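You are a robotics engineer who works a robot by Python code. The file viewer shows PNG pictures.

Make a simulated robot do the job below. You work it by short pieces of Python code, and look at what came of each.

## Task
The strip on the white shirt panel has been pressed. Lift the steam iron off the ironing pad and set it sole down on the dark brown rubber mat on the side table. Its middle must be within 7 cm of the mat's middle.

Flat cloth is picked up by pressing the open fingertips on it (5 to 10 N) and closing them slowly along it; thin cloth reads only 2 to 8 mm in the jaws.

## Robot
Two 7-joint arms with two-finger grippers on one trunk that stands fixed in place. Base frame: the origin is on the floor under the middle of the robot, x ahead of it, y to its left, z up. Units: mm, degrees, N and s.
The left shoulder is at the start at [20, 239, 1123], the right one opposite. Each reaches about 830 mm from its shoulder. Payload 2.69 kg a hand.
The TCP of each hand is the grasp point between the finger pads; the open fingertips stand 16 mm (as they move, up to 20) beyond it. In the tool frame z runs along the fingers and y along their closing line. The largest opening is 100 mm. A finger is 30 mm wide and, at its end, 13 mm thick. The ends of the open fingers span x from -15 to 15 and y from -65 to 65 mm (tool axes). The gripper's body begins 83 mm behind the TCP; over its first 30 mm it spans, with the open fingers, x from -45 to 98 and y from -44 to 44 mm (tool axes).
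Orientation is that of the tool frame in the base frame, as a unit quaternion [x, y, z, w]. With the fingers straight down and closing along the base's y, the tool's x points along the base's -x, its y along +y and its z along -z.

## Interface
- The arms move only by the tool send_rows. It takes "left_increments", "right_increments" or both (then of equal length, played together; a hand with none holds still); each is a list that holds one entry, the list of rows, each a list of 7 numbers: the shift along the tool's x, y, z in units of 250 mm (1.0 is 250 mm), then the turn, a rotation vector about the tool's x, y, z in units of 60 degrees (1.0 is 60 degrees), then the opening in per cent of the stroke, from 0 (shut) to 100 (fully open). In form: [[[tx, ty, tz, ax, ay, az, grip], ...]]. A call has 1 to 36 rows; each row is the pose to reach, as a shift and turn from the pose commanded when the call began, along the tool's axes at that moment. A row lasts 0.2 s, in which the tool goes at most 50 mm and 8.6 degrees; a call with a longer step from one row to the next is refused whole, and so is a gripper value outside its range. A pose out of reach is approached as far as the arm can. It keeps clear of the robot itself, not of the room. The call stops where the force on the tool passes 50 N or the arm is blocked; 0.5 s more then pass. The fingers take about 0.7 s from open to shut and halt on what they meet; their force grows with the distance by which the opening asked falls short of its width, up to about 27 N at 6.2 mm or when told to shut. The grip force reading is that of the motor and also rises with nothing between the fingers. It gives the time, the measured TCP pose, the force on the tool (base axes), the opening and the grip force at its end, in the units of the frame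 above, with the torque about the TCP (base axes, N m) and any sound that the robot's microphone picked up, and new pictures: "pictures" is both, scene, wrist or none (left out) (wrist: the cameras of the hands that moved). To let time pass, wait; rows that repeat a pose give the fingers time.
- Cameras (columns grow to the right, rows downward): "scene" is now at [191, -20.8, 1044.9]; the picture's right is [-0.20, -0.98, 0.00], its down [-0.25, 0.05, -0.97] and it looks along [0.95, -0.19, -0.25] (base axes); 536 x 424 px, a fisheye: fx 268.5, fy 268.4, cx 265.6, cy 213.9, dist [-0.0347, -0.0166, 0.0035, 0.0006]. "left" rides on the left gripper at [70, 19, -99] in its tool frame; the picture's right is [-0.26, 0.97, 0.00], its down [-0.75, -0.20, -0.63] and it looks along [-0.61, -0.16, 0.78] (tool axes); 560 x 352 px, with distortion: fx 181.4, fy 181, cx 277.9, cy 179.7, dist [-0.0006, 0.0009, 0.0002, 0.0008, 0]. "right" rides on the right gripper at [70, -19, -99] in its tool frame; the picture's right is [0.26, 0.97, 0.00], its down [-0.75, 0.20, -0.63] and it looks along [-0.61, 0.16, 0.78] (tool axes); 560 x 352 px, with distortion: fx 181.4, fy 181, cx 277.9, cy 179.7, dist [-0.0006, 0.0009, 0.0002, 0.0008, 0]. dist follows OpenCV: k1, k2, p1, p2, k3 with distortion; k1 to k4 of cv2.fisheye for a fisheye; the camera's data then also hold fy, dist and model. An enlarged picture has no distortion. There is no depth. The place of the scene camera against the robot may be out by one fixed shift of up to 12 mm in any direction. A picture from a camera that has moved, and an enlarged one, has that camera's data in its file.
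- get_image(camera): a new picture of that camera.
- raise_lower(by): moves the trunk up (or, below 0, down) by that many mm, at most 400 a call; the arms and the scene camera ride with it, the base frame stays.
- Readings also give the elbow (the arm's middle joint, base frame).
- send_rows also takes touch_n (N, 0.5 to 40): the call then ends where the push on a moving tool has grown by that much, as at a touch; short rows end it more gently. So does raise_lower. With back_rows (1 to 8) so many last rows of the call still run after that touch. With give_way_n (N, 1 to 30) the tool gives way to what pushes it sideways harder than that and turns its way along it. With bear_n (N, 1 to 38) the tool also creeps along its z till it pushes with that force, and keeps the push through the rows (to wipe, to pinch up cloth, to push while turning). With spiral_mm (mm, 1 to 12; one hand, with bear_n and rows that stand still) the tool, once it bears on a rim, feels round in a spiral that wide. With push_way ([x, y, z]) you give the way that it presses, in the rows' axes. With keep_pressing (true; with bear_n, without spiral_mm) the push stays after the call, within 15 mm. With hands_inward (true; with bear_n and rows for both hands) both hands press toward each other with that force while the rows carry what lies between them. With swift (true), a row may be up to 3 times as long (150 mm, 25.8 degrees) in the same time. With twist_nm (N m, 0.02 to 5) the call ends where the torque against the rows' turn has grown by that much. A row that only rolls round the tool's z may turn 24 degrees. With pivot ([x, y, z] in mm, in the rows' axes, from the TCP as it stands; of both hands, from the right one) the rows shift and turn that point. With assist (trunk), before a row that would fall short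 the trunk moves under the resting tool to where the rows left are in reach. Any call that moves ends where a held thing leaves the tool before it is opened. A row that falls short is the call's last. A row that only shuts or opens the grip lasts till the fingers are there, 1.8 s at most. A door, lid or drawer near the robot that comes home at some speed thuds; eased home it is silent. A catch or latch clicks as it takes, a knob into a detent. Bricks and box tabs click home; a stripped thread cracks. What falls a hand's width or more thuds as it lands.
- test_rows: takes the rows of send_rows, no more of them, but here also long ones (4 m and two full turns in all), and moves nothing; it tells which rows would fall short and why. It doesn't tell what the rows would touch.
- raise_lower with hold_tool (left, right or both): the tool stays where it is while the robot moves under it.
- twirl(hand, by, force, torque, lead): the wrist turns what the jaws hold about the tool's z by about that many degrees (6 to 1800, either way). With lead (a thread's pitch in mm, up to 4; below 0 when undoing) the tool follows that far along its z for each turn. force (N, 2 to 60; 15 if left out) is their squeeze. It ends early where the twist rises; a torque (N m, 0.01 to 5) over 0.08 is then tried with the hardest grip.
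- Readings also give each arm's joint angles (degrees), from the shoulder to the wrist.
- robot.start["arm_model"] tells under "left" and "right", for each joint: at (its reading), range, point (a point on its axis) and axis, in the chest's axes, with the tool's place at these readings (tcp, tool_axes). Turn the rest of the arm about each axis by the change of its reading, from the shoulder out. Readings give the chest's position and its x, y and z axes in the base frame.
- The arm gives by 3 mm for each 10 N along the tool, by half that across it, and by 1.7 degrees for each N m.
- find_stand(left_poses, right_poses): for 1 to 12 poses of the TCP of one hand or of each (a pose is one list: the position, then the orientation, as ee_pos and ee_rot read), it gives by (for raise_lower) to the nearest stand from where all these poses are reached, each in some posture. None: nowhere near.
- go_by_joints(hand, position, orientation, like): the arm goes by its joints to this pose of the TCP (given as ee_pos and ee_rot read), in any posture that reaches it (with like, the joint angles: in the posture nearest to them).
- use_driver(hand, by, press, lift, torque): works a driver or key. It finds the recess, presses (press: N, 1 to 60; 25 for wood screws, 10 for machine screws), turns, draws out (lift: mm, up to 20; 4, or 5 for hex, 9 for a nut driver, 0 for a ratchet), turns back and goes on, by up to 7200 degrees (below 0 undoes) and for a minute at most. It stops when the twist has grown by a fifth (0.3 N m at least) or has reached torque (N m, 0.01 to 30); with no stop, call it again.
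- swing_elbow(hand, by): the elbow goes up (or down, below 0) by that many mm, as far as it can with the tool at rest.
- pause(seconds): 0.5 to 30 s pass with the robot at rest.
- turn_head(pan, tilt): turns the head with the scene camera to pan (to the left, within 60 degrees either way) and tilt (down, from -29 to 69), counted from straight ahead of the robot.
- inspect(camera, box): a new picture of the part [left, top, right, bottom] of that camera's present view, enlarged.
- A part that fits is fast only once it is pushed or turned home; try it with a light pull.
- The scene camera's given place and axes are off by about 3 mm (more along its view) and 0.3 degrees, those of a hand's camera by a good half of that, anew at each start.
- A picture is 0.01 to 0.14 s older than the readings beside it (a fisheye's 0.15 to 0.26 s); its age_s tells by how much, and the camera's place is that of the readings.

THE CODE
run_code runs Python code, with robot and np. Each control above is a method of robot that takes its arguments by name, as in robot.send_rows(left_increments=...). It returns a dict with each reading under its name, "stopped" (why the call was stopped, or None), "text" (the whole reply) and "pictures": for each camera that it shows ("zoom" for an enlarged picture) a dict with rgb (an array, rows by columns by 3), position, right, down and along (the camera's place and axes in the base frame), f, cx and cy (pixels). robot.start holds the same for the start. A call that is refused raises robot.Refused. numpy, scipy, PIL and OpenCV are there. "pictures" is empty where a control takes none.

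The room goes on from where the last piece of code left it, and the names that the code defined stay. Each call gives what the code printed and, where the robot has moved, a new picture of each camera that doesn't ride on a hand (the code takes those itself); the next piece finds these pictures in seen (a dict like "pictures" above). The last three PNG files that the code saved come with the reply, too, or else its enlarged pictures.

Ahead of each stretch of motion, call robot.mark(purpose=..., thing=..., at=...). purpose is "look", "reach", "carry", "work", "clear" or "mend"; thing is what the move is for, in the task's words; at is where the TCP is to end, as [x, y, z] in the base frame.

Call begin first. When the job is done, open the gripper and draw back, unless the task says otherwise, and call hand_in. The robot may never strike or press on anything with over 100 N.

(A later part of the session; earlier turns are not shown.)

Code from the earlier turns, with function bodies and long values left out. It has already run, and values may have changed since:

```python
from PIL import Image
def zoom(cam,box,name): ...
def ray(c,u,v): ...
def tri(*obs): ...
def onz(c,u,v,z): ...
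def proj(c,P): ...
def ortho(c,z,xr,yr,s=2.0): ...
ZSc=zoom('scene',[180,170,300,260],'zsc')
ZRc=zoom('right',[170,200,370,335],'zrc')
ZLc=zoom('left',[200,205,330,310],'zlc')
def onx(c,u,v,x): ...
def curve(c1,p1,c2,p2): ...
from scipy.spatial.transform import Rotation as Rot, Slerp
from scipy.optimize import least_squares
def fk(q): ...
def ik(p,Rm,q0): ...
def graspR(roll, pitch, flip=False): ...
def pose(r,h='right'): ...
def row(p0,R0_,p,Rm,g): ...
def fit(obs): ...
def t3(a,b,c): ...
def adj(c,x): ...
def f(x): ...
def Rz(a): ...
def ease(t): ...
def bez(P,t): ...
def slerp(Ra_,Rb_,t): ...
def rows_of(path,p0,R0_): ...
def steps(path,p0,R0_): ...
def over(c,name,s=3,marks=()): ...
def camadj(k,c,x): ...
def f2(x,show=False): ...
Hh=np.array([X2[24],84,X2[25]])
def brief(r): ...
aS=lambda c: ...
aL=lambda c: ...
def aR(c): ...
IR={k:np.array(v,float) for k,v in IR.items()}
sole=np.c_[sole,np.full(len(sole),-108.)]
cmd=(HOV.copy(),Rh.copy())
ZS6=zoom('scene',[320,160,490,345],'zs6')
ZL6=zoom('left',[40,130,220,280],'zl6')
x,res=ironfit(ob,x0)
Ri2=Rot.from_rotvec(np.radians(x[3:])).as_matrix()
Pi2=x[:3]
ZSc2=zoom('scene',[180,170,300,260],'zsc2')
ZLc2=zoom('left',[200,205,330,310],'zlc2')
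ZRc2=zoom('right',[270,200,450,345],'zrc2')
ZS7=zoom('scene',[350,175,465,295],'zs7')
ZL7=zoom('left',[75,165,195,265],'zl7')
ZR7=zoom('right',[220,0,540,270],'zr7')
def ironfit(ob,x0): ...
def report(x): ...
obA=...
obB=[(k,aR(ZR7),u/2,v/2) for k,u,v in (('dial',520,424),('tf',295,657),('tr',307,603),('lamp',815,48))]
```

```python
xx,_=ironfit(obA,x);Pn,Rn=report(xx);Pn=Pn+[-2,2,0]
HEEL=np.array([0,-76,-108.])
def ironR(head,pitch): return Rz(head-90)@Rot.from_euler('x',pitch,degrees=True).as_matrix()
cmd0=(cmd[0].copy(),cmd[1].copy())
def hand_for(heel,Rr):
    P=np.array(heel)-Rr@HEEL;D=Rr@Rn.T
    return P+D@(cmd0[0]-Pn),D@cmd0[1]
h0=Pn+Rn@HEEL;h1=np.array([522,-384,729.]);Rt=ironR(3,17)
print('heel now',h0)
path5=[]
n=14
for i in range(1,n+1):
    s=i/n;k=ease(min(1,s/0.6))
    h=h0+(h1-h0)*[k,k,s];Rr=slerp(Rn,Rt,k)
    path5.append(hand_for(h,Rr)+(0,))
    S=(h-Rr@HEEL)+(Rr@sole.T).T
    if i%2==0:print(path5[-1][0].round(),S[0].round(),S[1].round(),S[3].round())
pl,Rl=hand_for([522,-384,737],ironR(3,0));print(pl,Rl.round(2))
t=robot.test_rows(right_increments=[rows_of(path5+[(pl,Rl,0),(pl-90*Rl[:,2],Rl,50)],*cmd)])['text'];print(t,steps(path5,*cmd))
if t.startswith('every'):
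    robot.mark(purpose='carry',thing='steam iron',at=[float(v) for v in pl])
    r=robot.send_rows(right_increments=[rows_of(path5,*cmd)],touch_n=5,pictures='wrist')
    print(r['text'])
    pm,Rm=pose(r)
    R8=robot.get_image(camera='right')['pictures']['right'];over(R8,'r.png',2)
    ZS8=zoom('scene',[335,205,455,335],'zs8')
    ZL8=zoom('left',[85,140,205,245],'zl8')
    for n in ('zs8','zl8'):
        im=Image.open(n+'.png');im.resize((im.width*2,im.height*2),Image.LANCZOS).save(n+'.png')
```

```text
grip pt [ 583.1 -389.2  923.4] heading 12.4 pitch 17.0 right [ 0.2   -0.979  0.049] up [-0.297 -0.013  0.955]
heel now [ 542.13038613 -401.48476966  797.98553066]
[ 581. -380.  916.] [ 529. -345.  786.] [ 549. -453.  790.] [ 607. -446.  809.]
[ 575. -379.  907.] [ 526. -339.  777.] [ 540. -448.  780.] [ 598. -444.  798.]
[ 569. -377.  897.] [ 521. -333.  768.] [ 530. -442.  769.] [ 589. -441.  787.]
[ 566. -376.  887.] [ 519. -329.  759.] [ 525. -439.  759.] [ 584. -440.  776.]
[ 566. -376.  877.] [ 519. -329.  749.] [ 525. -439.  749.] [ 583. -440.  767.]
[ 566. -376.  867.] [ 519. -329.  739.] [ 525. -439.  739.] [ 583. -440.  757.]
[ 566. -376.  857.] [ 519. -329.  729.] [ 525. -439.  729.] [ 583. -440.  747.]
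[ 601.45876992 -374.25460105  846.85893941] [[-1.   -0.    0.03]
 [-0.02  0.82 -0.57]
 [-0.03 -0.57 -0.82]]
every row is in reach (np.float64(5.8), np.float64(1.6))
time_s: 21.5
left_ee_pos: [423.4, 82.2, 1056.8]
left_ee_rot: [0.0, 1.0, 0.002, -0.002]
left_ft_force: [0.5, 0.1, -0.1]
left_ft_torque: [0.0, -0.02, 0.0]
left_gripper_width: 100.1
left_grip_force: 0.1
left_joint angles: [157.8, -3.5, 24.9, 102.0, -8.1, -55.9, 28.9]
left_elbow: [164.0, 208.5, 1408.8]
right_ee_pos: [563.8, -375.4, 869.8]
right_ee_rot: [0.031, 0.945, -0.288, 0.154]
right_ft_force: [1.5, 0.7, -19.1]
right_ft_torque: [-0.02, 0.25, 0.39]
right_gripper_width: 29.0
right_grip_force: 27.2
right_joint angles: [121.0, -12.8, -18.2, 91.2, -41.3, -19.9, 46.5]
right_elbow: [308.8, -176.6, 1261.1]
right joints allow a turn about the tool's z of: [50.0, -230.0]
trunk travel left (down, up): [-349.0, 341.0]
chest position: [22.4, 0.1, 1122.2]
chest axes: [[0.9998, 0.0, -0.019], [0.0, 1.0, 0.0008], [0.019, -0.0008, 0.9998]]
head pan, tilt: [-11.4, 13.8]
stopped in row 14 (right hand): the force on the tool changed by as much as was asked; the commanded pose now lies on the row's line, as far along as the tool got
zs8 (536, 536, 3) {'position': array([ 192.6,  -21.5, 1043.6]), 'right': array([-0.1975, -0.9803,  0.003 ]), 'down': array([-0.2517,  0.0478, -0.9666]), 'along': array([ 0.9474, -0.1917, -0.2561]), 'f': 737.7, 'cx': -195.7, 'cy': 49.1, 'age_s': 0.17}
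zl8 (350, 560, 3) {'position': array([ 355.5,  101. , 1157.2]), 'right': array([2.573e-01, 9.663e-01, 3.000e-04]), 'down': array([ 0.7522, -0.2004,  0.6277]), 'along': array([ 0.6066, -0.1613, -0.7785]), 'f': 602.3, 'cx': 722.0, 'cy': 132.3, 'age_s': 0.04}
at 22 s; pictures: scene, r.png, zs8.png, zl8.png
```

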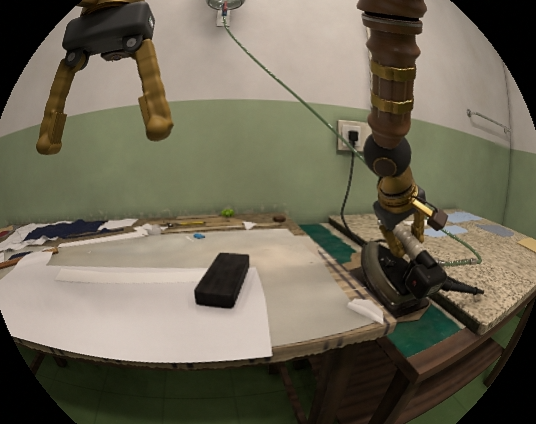

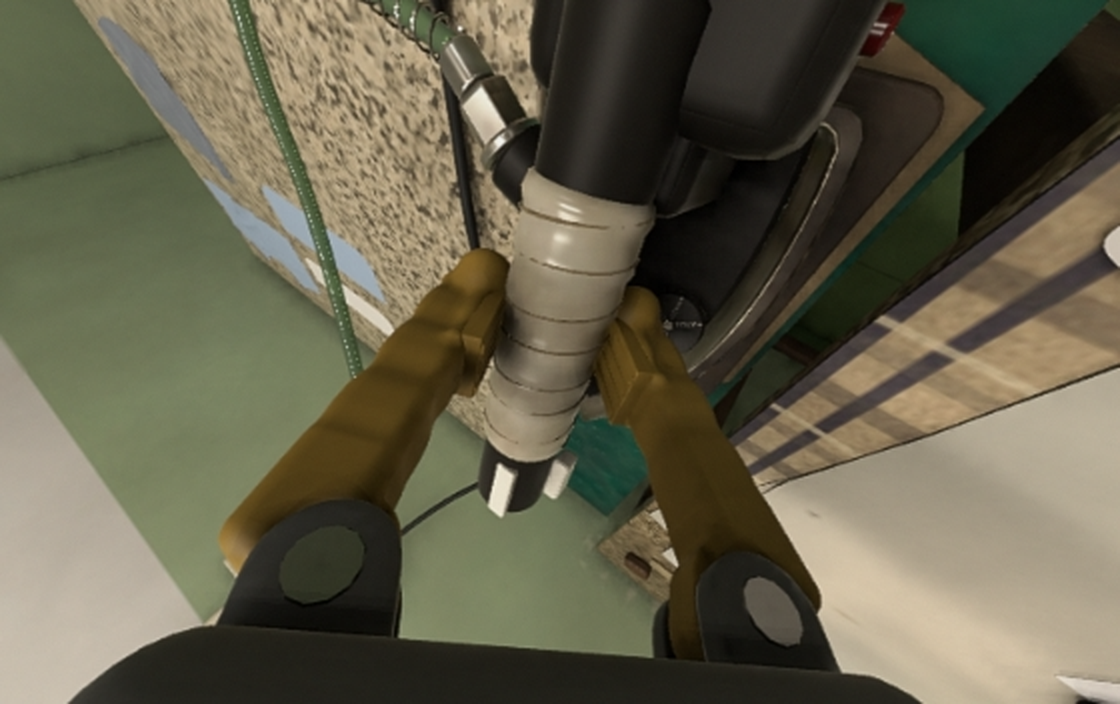

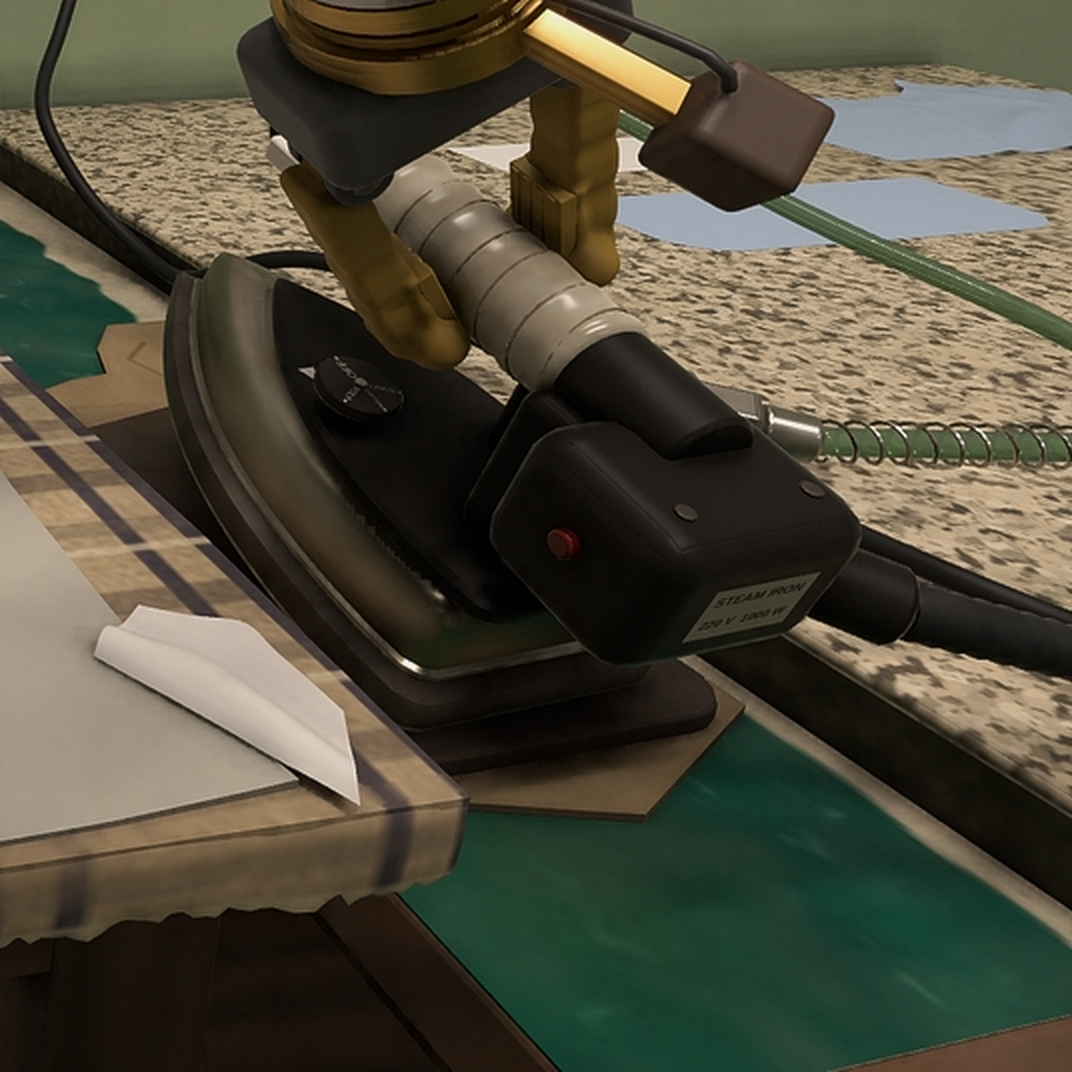

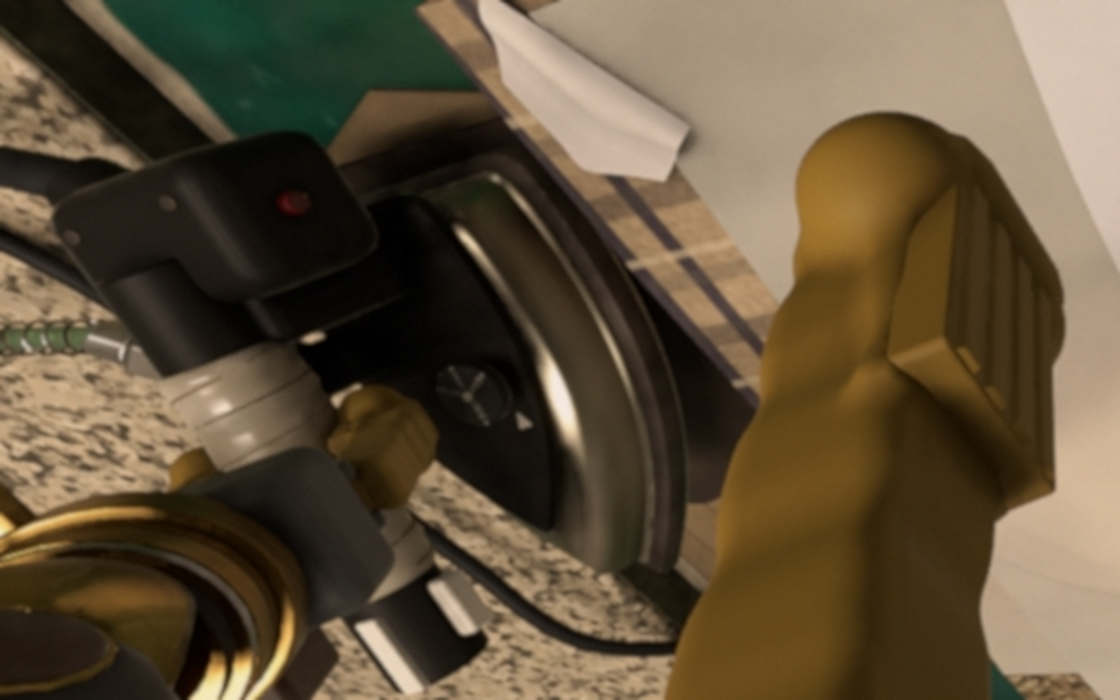

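```python
obC=[(k,aS(ZS8),u/2,v/2) for k,u,v in (('lamp',562,544),('dial',361,383),('off',334,358),('cover',275,279),('screw',686,512),('tip',179,274))]
obC+=[(k,aL(ZL8),u/2,v/2) for k,u,v in (('lamp',294,203),('dial',469,397),('off',490,423),('tri',525,422),('cover',549,528),('screw',167,203),('tr',368,625),('tf',412,688))]
xc,res=ironfit(obC,np.r_[pm,np.degrees(Rot.from_matrix(Rt).as_rotvec())]);print(res);Pn,Rn=report(xc)
print((Pn+(Rn@sole.T).T).round().tolist(),'heel',Pn+Rn@HEEL)
print('card corner now',tri((aS(ZS8),645/2,817/2),(aL(ZL8),371/2,91/2)),'was [486.7 -389.9 730.3]')
print('heel L',onz(aS(ZS8),415/2,730/2,738),'heel R',onz(aS(ZS8),640/2,682/2,738),'mat edge',onz(aS(ZS8),460/2,763/2,736),onz(aS(ZS8),690/2,722/2,736))
print(pm,np.degrees(Rot.from_matrix(Rm@path5[-1][1].T).as_rotvec()))
```

```text
[1.9 1.7 2.1 1.7 0.9 0.6 1.1 1.1 0.7 0.9 0.8 1.9 3.1 0.7]
grip pt [ 567.8 -388.7  863.7] heading 4.1 pitch 19.0 right [ 0.078 -0.997 -0.018] up [-0.323 -0.042  0.945]
[[527.0, -334.0, 738.0], [535.0, -444.0, 736.0], [584.0, -326.0, 758.0], [593.0, -444.0, 756.0], [633.0, -330.0, 774.0], [641.0, -433.0, 772.0], [679.0, -347.0, 789.0], [684.0, -409.0, 788.0], [718.0, -376.0, 801.0]] heel [ 530.98839024 -389.31788856  736.85482648]
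card corner now (array([ 491.6, -397.6,  725.1]), [1.6, 1.6]) was [486.7 -389.9 730.3]
heel L [ 522.5 -342.1  738. ] heel R [ 529.2 -429.6  738. ] mat edge [ 509.3 -346.9  736. ] [ 512.  -430.9  736. ]
[ 563.8 -375.4  869.8] [0.08403132 0.57428127 0.6730122 ]
at 22 s; pictures: none, as the robot has not moved
```

```python
cmd=(pm.copy(),Rm.copy())
piv=pm+[0,-5,-2]+Rn@HEEL
Dfull=ironR(4.1,0)@Rn.T
path6=[]
for s in np.linspace(0,1,11)[1:]:
    D=slerp(np.eye(3),Dfull,s)
    path6.append((piv+D@(pm-piv)-[0,0,2*min(1,2*s)],D@Rm,0))
for dz in (2,4,6): path6.append((path6[9][0]-[0,0,dz],path6[9][1],0))
print([p.round(1).tolist() for p,_,_ in path6[::3]],steps(path6,*cmd))
t=robot.test_rows(right_increments=[rows_of(path6,*cmd)])['text'];print(t)
if t.startswith('every'):
    robot.mark(purpose='carry',thing='steam iron',at=[float(v) for v in path6[9][0]])
    r=robot.send_rows(right_increments=[rows_of(path6,*cmd)],touch_n=18,pictures='wrist')
    brief(r);print(r['text'].splitlines()[-1])
    pm,Rm=pose(r)
    R9=robot.get_image(camera='right')['pictures']['right'];over(R9,'r.png',2)
    ZS9=zoom('scene',[335,205,455,335],'zs9')
    ZL9=zoom('left',[85,140,205,245],'zl9')
    for n in ('zs9','zl9'):
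        im=Image.open(n+'.png');im.resize((im.width*2,im.height*2),Image.LANCZOS).save(n+'.png')
```

```text
[[568.0, -374.9, 868.1], [580.4, -373.3, 862.1], [592.3, -371.9, 855.8], [603.5, -370.5, 848.6], [603.5, -370.5, 842.6]] (np.float64(4.6), np.float64(1.9))
every row is in reach
{'stopped': "stopped in row 13 (right hand): the force on the tool changed by as much as was asked; the commanded pose now lies on the row's line, as far along as the tool got", 'time_s': 24.9, 'right_ee_pos': [603.6, -372.9, 849.5], 'right_ee_rot': [-0.018, 0.952, -0.305, 0.001], 'right_ft_force': [1.6, -1.2, -12.7], 'right_ft_torque': [0.09, 0.15, 0.37], 'right_gripper_width': 28.7, 'right_grip_force': 27.3, 'right_joint angles': [108.2, -2.0, -6.7, 58.4, -36.4, -54.0, 21.0], 'right_elbow': [335.1, -230.3, 1196.1], "right joints allow a turn about the tool's z of": [170.0, -200.0], 'chest position': [20.5, -0.7, 1122.0]}
stopped in row 13 (right hand): the force on the tool changed by as much as was asked; the commanded pose now lies on the row's line, as far along as the tool got
zs9 (536, 536, 3) {'position': array([ 192.2,  -21.4, 1043.8]), 'right': array([-0.1975, -0.9803,  0.0029]), 'down': array([-0.2512,  0.0477, -0.9668]), 'along': array([ 0.9476, -0.1917, -0.2556]), 'f': 737.7, 'cx': -195.7, 'cy': 49.1, 'age_s': 0.198}
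zl9 (350, 560, 3) {'position': array([ 353. ,  102.4, 1156.3]), 'right': array([0.2573, 0.9663, 0.0014]), 'down': array([ 0.7527, -0.2012,  0.6269]), 'along': array([ 0.606 , -0.1602, -0.7791]), 'f': 602.3, 'cx': 722.0, 'cy': 132.3, 'age_s': 0.035}
at 25 s; pictures: scene, r.png, zs9.png, zl9.png
```

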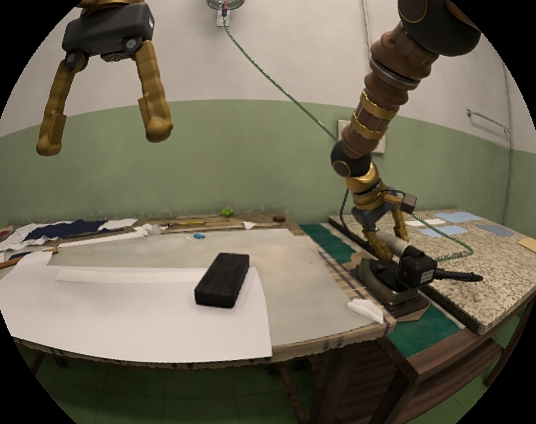

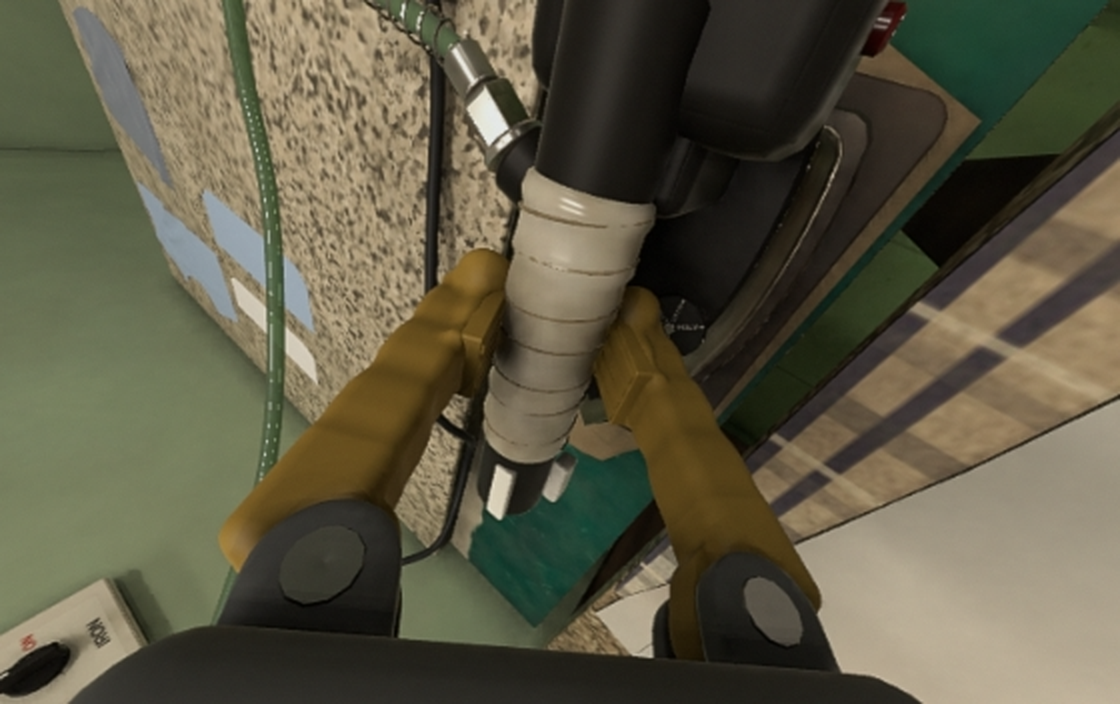

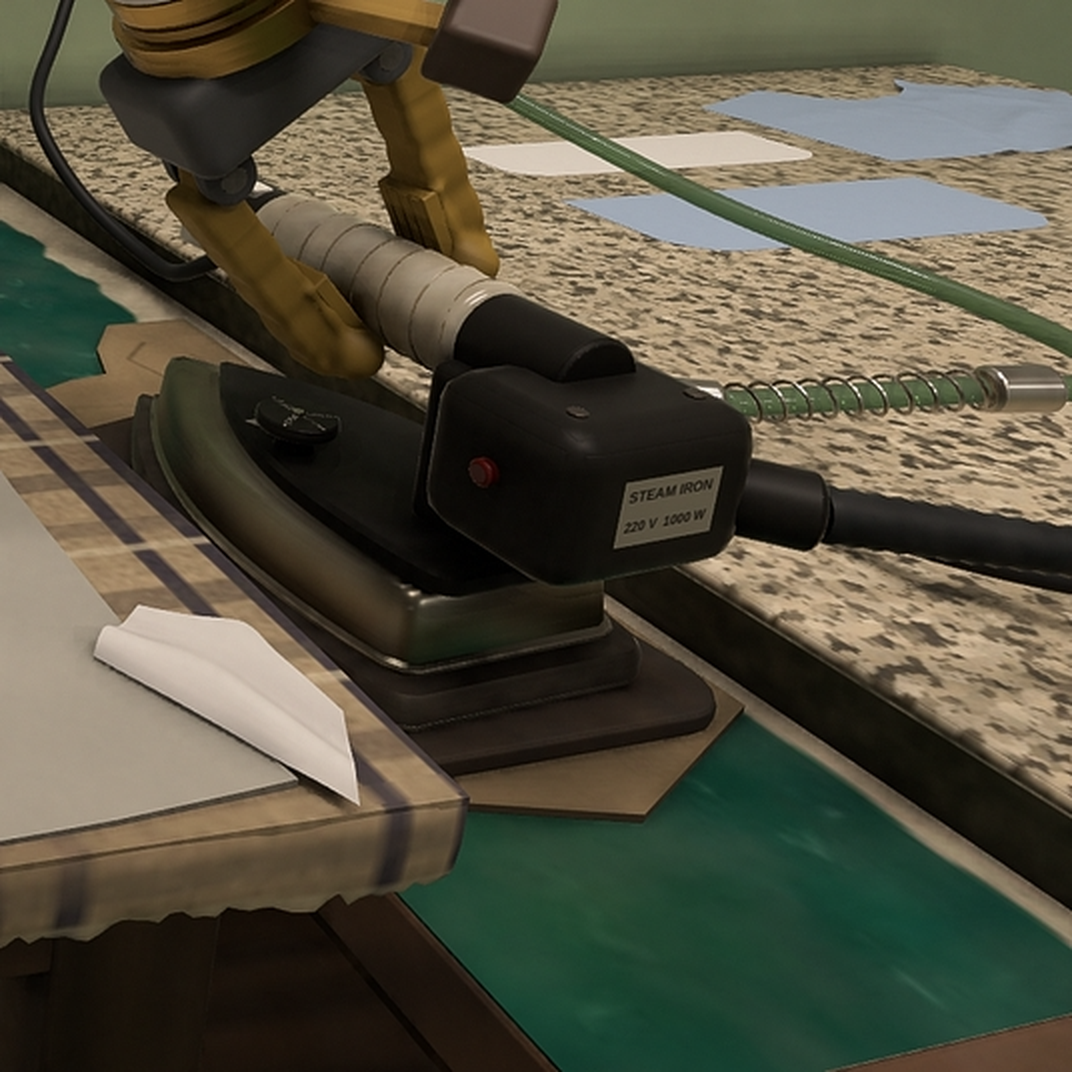

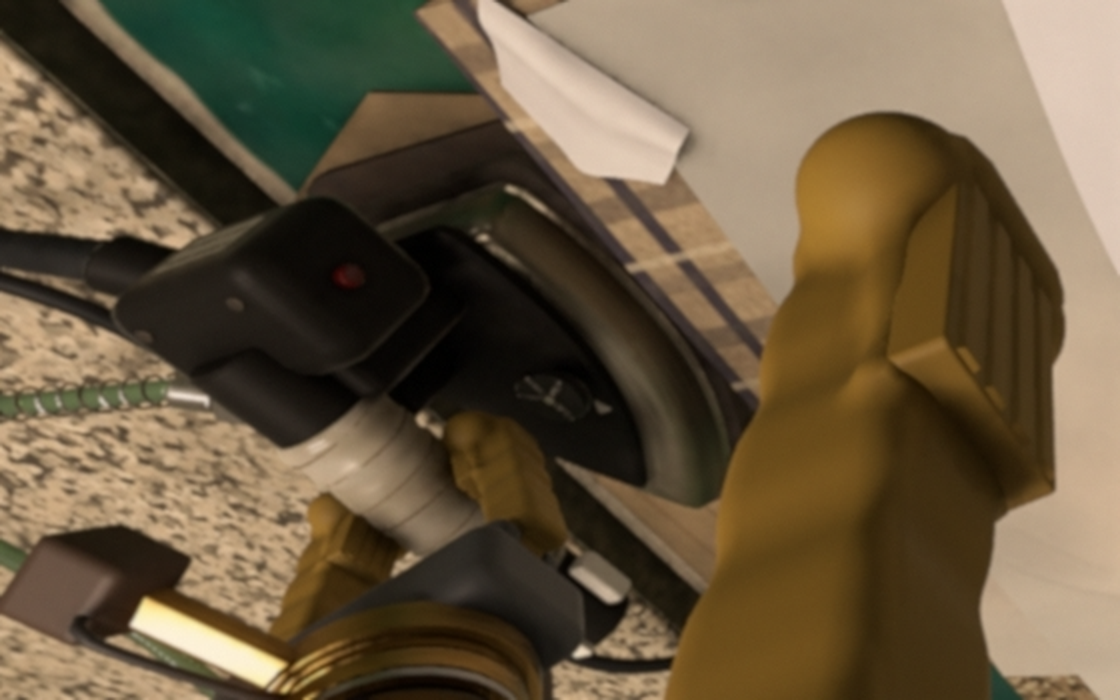

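```python
obD=[(k,aS(ZS9),u/2,v/2) for k,u,v in (('lamp',482,472),('dial',297,412),('off',271,398),('cover',220,364),('screw',577,412),('tip',137,398))]
obD+=[(k,aL(ZL9),u/2,v/2) for k,u,v in (('lamp',349,276),('dial',549,392),('off',573,413),('tri',603,407),('cover',643,486),('screw',235,304))]
xd,res=ironfit(obD,np.r_[pm,0,0,-86]);print(res);Pd,Rd=report(xd)
print((Pd+(Rd@sole.T).T).round().tolist())
ZSs=zoom('scene',[232,203,297,243],'zss')
ZLr=zoom('left',[410,60,560,260],'zlr')
ZSr=zoom('scene',[0,205,130,310],'zsr')
for n in ('zss','zlr','zsr'):
    im=Image.open(n+'.png');im.resize((im.width*2,im.height*2),Image.LANCZOS).save(n+'.png')
```

```text
[0.7 0.5 1.  0.4 0.5 0.2 0.9 2.1 1.2 1.1 1.5 1.1]
grip pt [ 601.4 -380.   847.5] heading 4.8 pitch 0.4 right [ 0.083 -0.997 -0.006] up [-0.006 -0.007  1.   ]
[[522.0, -331.0, 739.0], [531.0, -440.0, 739.0], [582.0, -322.0, 740.0], [592.0, -439.0, 739.0], [634.0, -324.0, 740.0], [642.0, -428.0, 739.0], [683.0, -341.0, 740.0], [688.0, -403.0, 740.0], [724.0, -369.0, 740.0]]
zss (536, 536, 3) {'position': array([ 192.2,  -21.4, 1043.8]), 'right': array([-0.1975, -0.9803,  0.0029]), 'down': array([-0.2512,  0.0477, -0.9668]), 'along': array([ 0.9476, -0.1917, -0.2556]), 'f': 1999.5, 'cx': 276.5, 'cy': 199.4, 'age_s': 0.198}
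zlr (350, 560, 3) {'position': array([ 353. ,  102.4, 1156.3]), 'right': array([0.2573, 0.9663, 0.0014]), 'down': array([ 0.7527, -0.2012,  0.6269]), 'along': array([ 0.606 , -0.1602, -0.7791]), 'f': 317.1, 'cx': 54.8, 'cy': 209.4, 'age_s': 0.035}
zsr (536, 536, 3) {'position': array([ 192.2,  -21.4, 1043.8]), 'right': array([-0.1975, -0.9803,  0.0029]), 'down': array([-0.2512,  0.0477, -0.9668]), 'along': array([ 0.9476, -0.1917, -0.2556]), 'f': 243.4, 'cx': 521.8, 'cy': 13.9, 'age_s': 0.198}
at 25 s; pictures: zss.png, zlr.png, zsr.png
```

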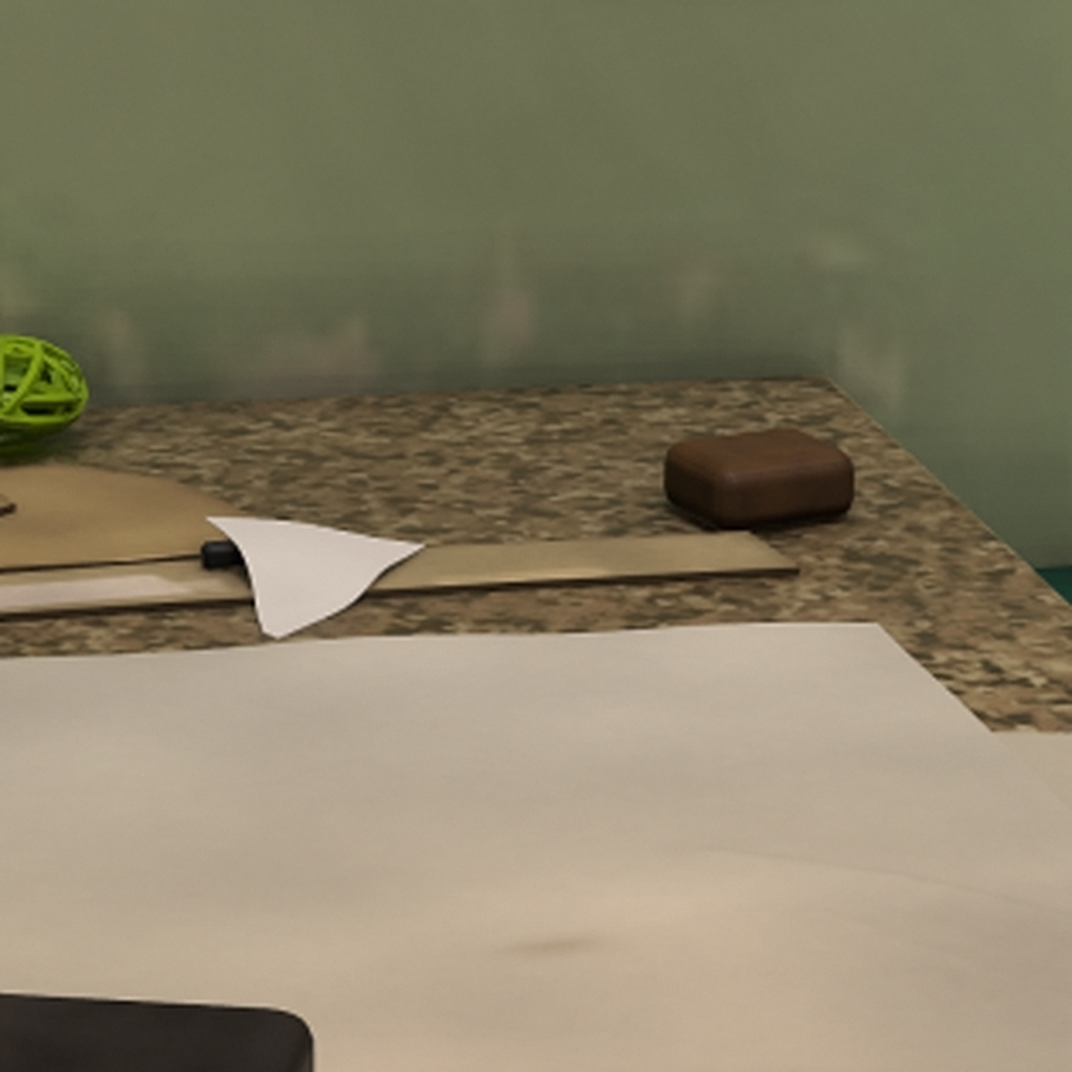

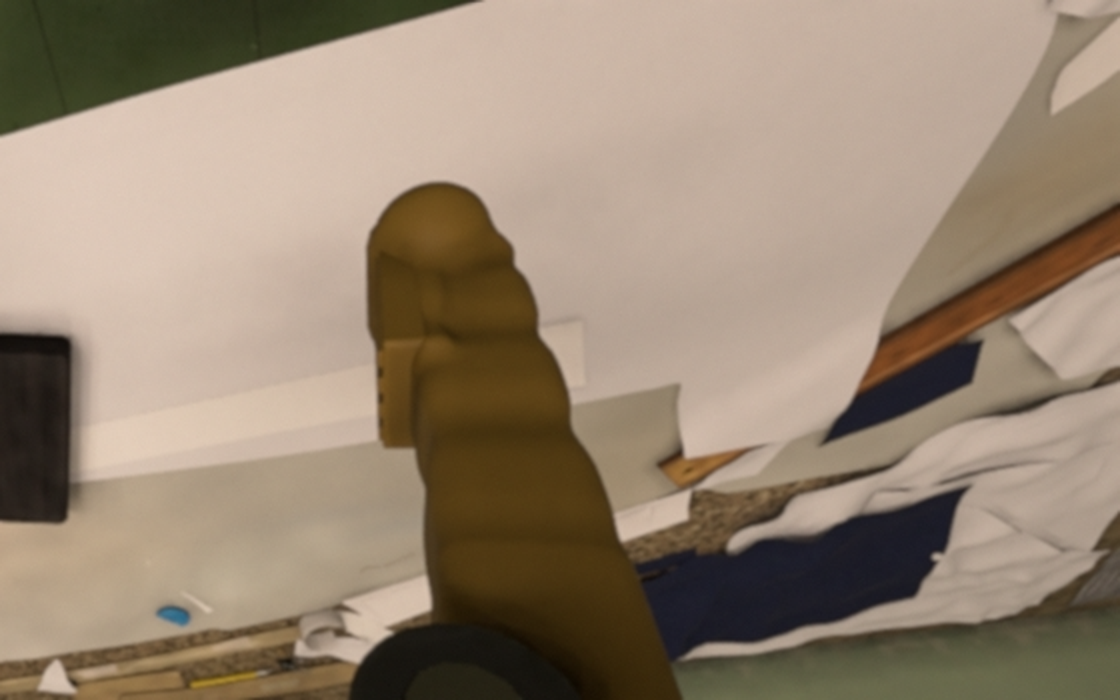

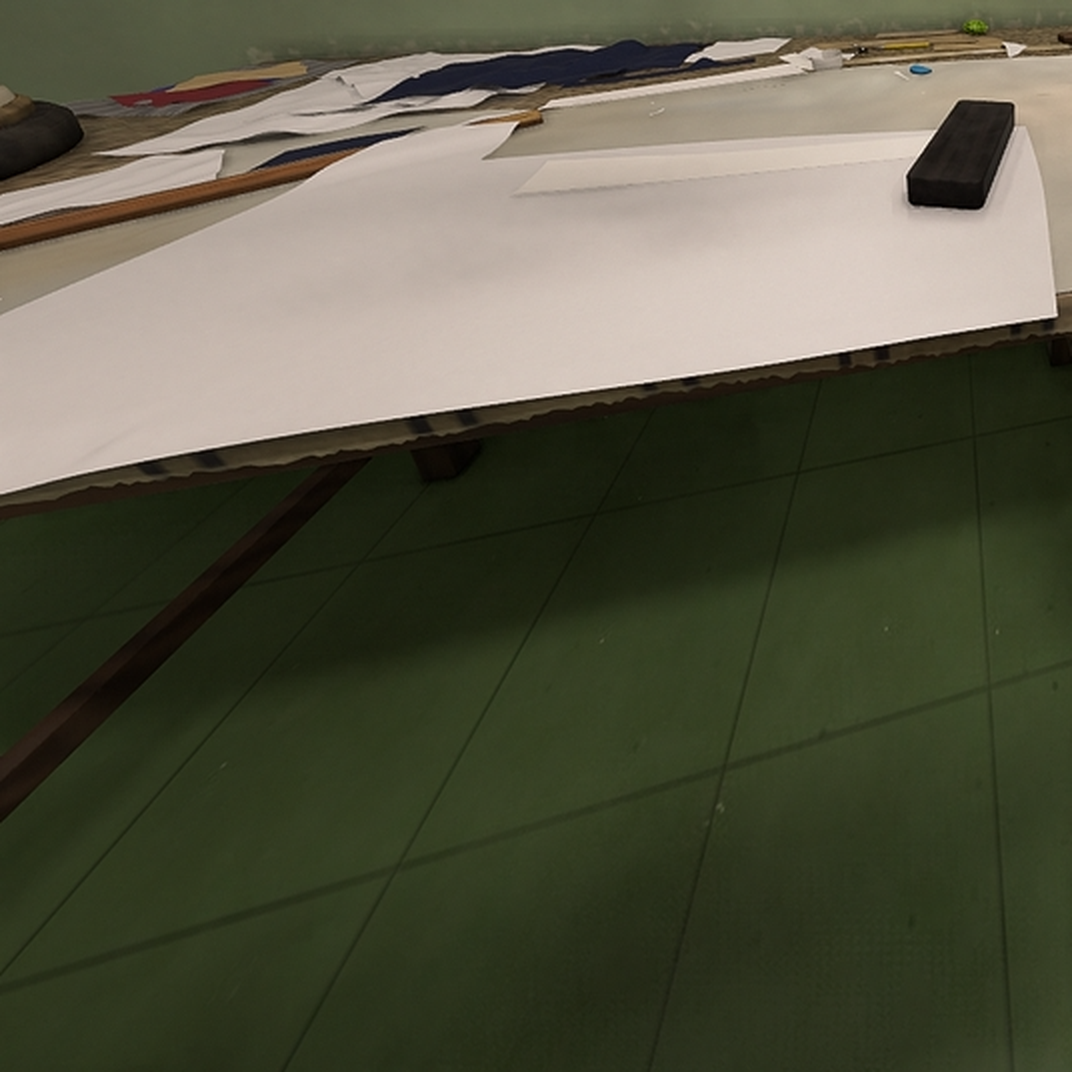

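```python
cmd=(pm.copy(),Rm.copy())
zt=Rm[:,2]
A=pm-[0,0,2]
END=np.array([520,-300,1010.])
path7=[(A,Rm,33),(A,Rm,44),(A,Rm,56)]
for s in np.linspace(0,1,11)[1:]:
    e=ease(s)
    path7.append((bez([A,A-120*zt,END],e),Rm,56+44*ease(max(0,(e-.4)/.6))))
print(steps(path7,*cmd))
t=robot.test_rows(right_increments=[rows_of(path7,*cmd)])['text'];print(t)
if t.startswith('every'):
    robot.mark(purpose='clear',thing='steam iron',at=[float(v) for v in END])
    r=robot.send_rows(right_increments=[rows_of(path7,*cmd)],pictures='wrist')
    cmd=(END.copy(),Rm.copy())
    brief(r);pm,Rm=pose(r)
    R10=robot.get_image(camera='right')['pictures']['right'];over(R10,'r.png',2)
    ZS10=zoom('scene',[335,205,455,335],'zs10')
    im=Image.open('zs10.png');im.resize((im.width*2,im.height*2),Image.LANCZOS).save('zs10.png')
    L10=robot.get_image(camera='left')['pictures']['left']
    ortho(aL(L10),790,(380,1160),(-320,1000),1.1).save('o2.png')
```

```text
(np.float64(29.6), np.float64(0.0))
every row is in reach
{'stopped': None, 'time_s': 28.6, 'right_ee_pos': [520.6, -295.3, 1008.0], 'right_ee_rot': [-0.01, 0.951, -0.31, -0.002], 'right_ft_force': [0.2, 1.5, 0.5], 'right_ft_torque': [-0.01, 0.0, 0.03], 'right_gripper_width': 99.5, 'right_grip_force': 0.1, 'right_joint angles': [139.6, -11.0, -0.9, 87.9, -31.9, -58.8, 23.9], 'right_elbow': [244.0, -177.6, 1341.9], "right joints allow a turn about the tool's z of": [30.0, -210.0], 'chest position': [19.8, -0.5, 1121.7]}
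zs10 (536, 536, 3) {'position': array([ 191.2,  -20.8, 1043.7]), 'right': array([-0.1975, -0.9803,  0.0034]), 'down': array([-0.2502,  0.047 , -0.9671]), 'along': array([ 0.9478, -0.1919, -0.2546]), 'f': 737.7, 'cx': -195.7, 'cy': 49.1, 'age_s': 0.201}
at 29 s; pictures: scene, r.png, zs10.png, o2.png
```

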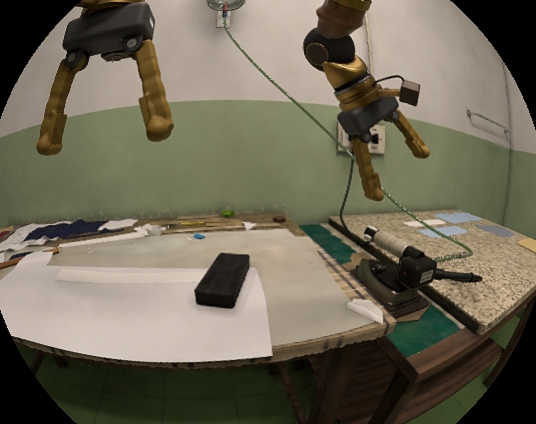

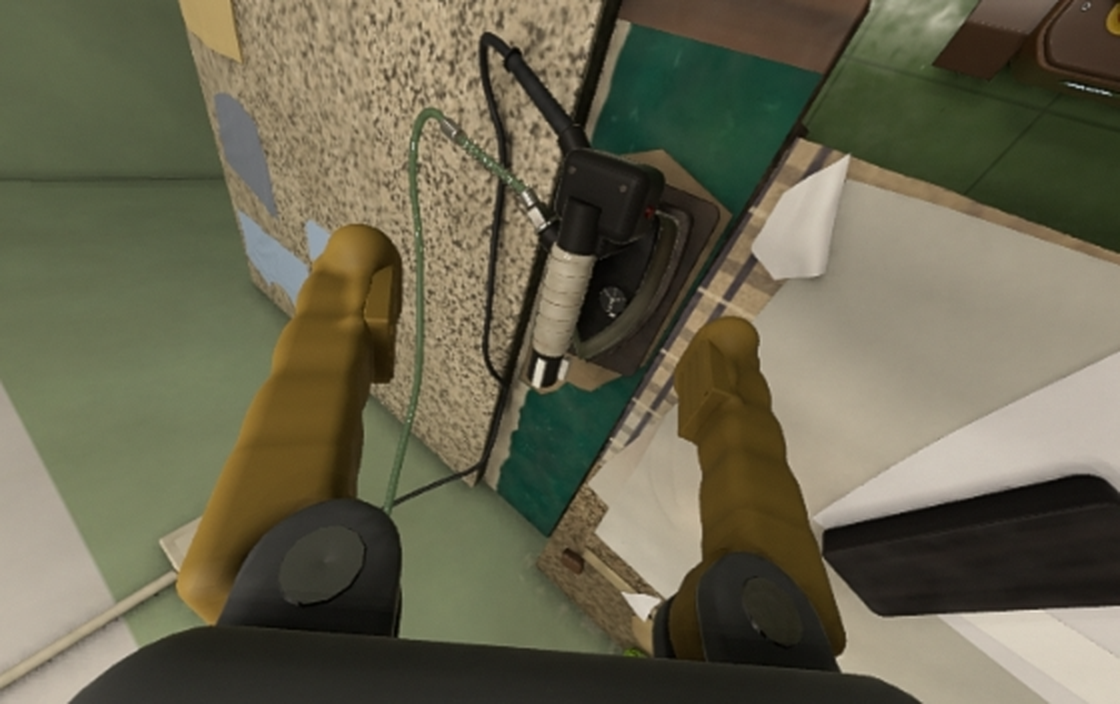

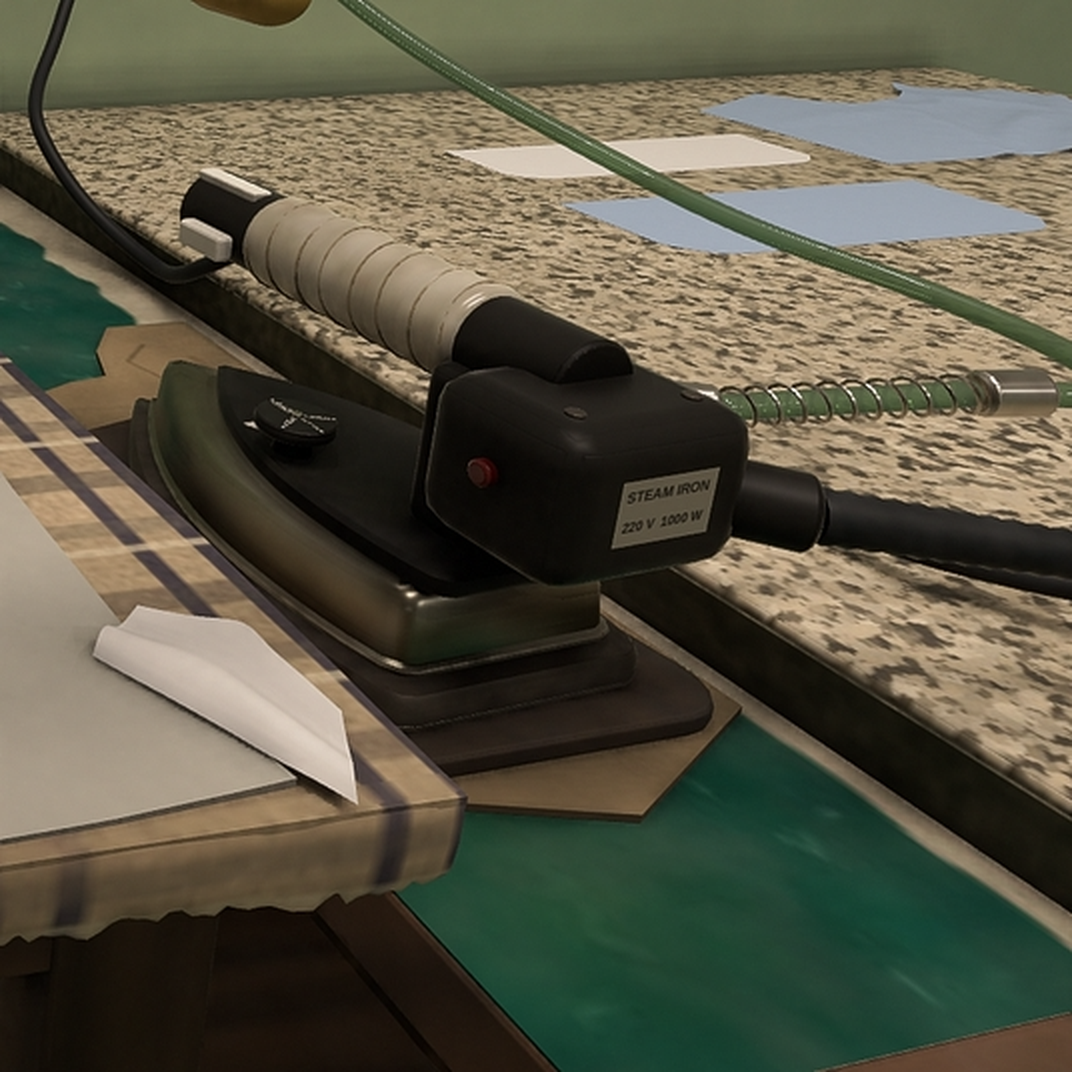

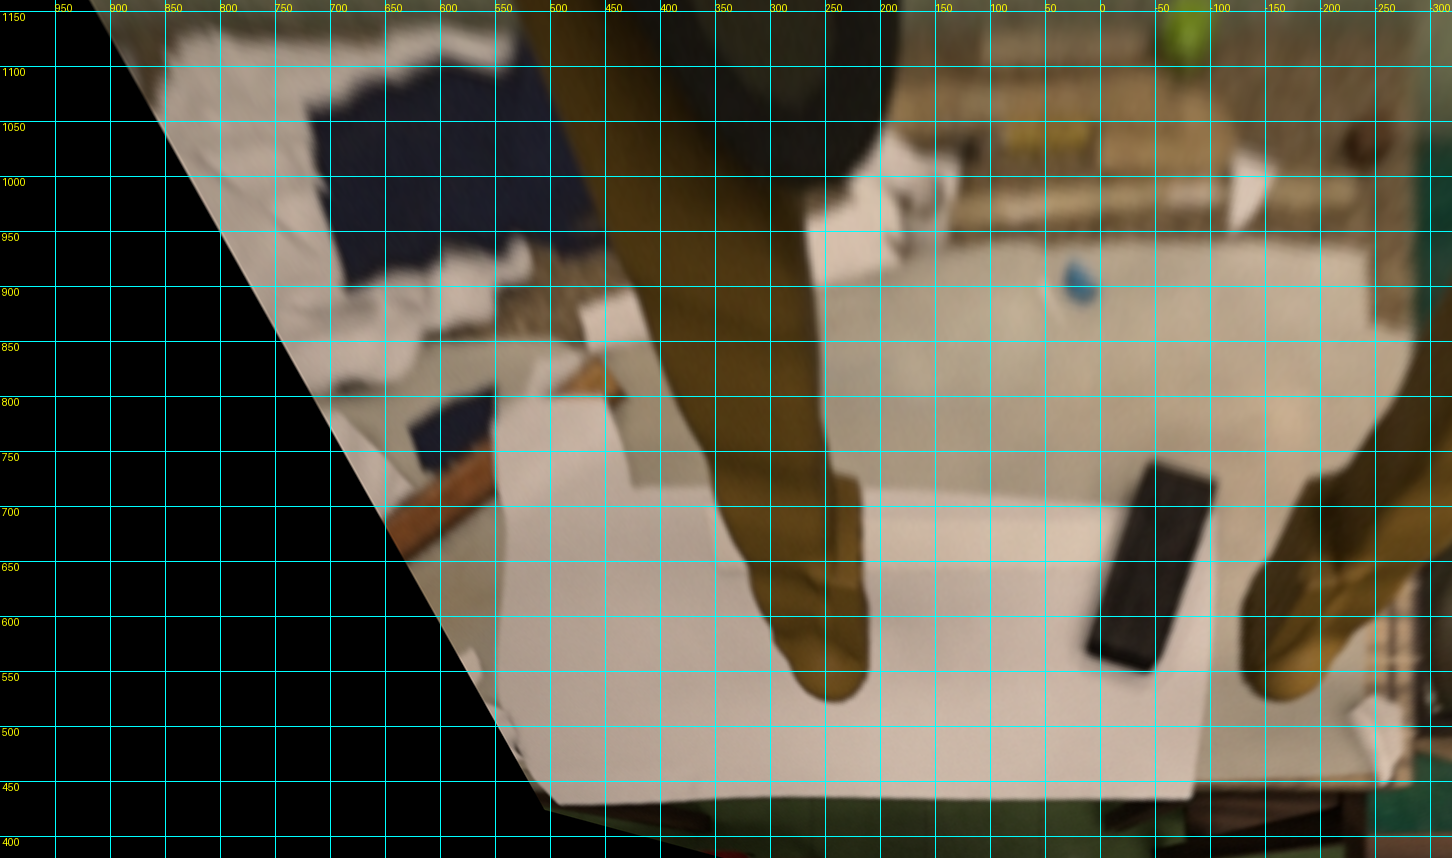

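```python
ZR11=zoom('right',[245,60,385,210],'zr11')
ZL11=zoom('left',[85,140,205,245],'zl11')
for n in ('zr11','zl11'):
    im=Image.open(n+'.png');im.resize((im.width*2,im.height*2),Image.LANCZOS).save(n+'.png')
obE=[(k,aS(ZS10),u/2,v/2) for k,u,v in (('lamp',482,472),('dial',295,414),('off',270,400),('cover',219,367),('screw',575,413),('tip',136,401),('tf',203,172),('tr',265,194))]
obE+=[(k,aR(R10),u/2-.25,v/2-.25) for k,u,v in (('lamp',650,213),('dial',613,302),('screw',623,188),('relief',511,60),('tf',536,387),('tr',541,361))]
xe,res=ironfit(obE,xd);print(res);Pe,Re=report(xe)
mid=Pe+Re@[0,23,-108];print('iron middle',mid.round(),'off mat middle',np.linalg.norm(mid[:2]-[619,-378]).round())
qh=list(Rot.from_matrix(np.array([[0,0,-1],[0,1,0],[1,0,0]],float).T).as_quat())
for xq in (780,820,850,880,1000):
    print(xq,robot.find_stand(right_poses=[[xq,-239,850]+qh])['text'])
print('brown block moved',np.linalg.norm(np.array([1027,-238])-[1066,-146]).round())
```

```text
zr11 (350, 560, 3) {'position': array([ 451.7, -253.2, 1099. ]), 'right': array([-0.2804,  0.7762, -0.5647]), 'down': array([0.7437, 0.5476, 0.3835]), 'along': array([ 0.6069, -0.3124, -0.7308]), 'f': 421.9, 'cx': 193.9, 'cy': 279.3, 'age_s': 0.043}
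zl11 (350, 560, 3) {'position': array([ 352.4,  101.3, 1156.4]), 'right': array([0.2581, 0.9661, 0.003 ]), 'down': array([ 0.7507, -0.2025,  0.6288]), 'along': array([ 0.6082, -0.1601, -0.7775]), 'f': 602.3, 'cx': 722.0, 'cy': 132.3, 'age_s': 0.038}
[0.8 0.6 0.5 1.  0.3 0.9 1.2 1.3 1.1 1.8 1.1 1.5 1.4 0.7]
grip pt [ 600.2 -377.7  847.6] heading 5.4 pitch 0.0 right [ 0.094 -0.996  0.008] up [-0.002  0.008  1.   ]
iron middle [ 623. -376.  740.] off mat middle 5.0
780 by: -200.0
820 by: None
850 by: None
880 by: None
1000 by: None
brown block moved 100.0
at 29 s; pictures: scene, zr11.png, zl11.png
```

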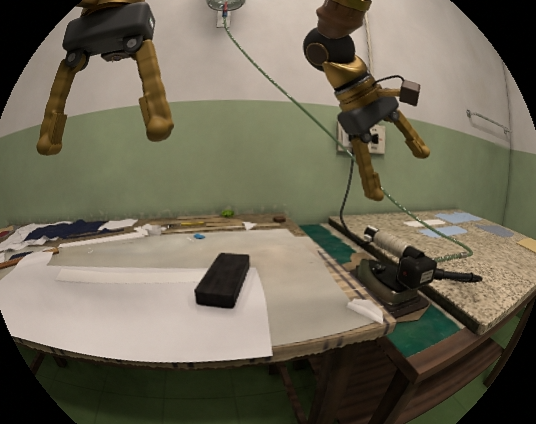

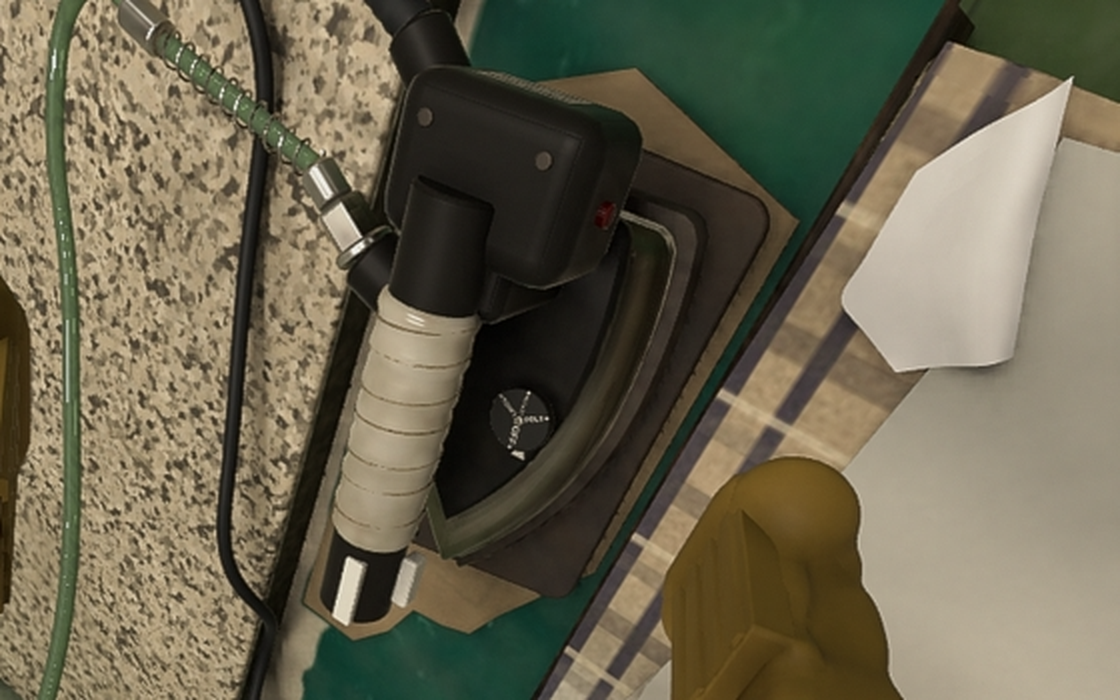

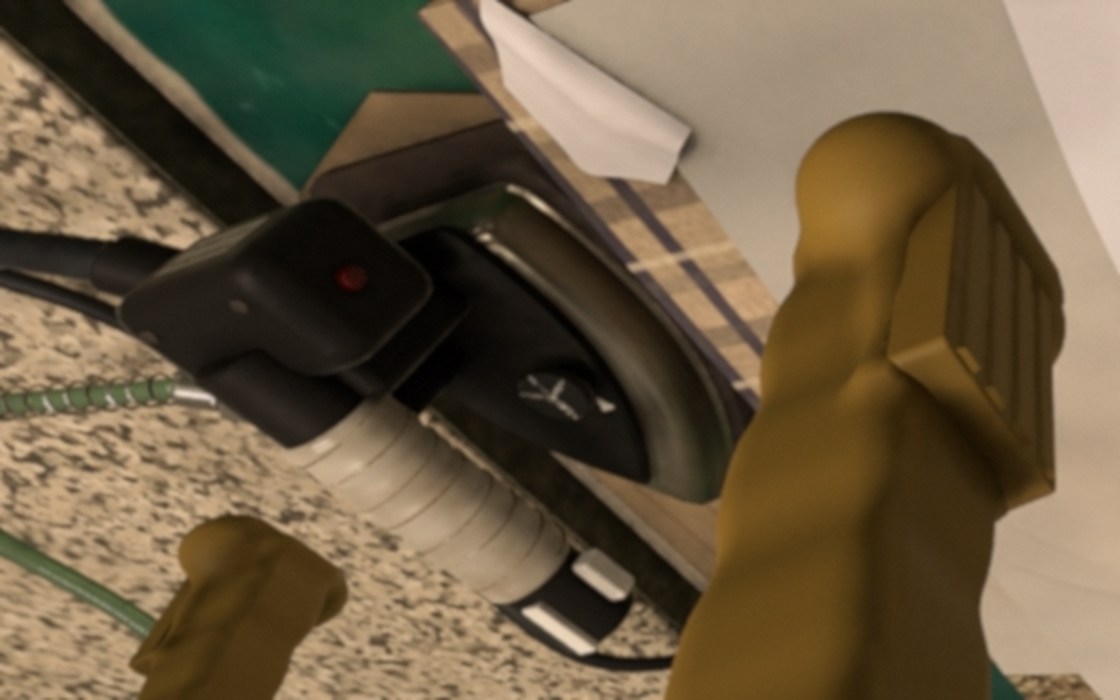

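Request:
hand_in()

```text
Handed in.
```

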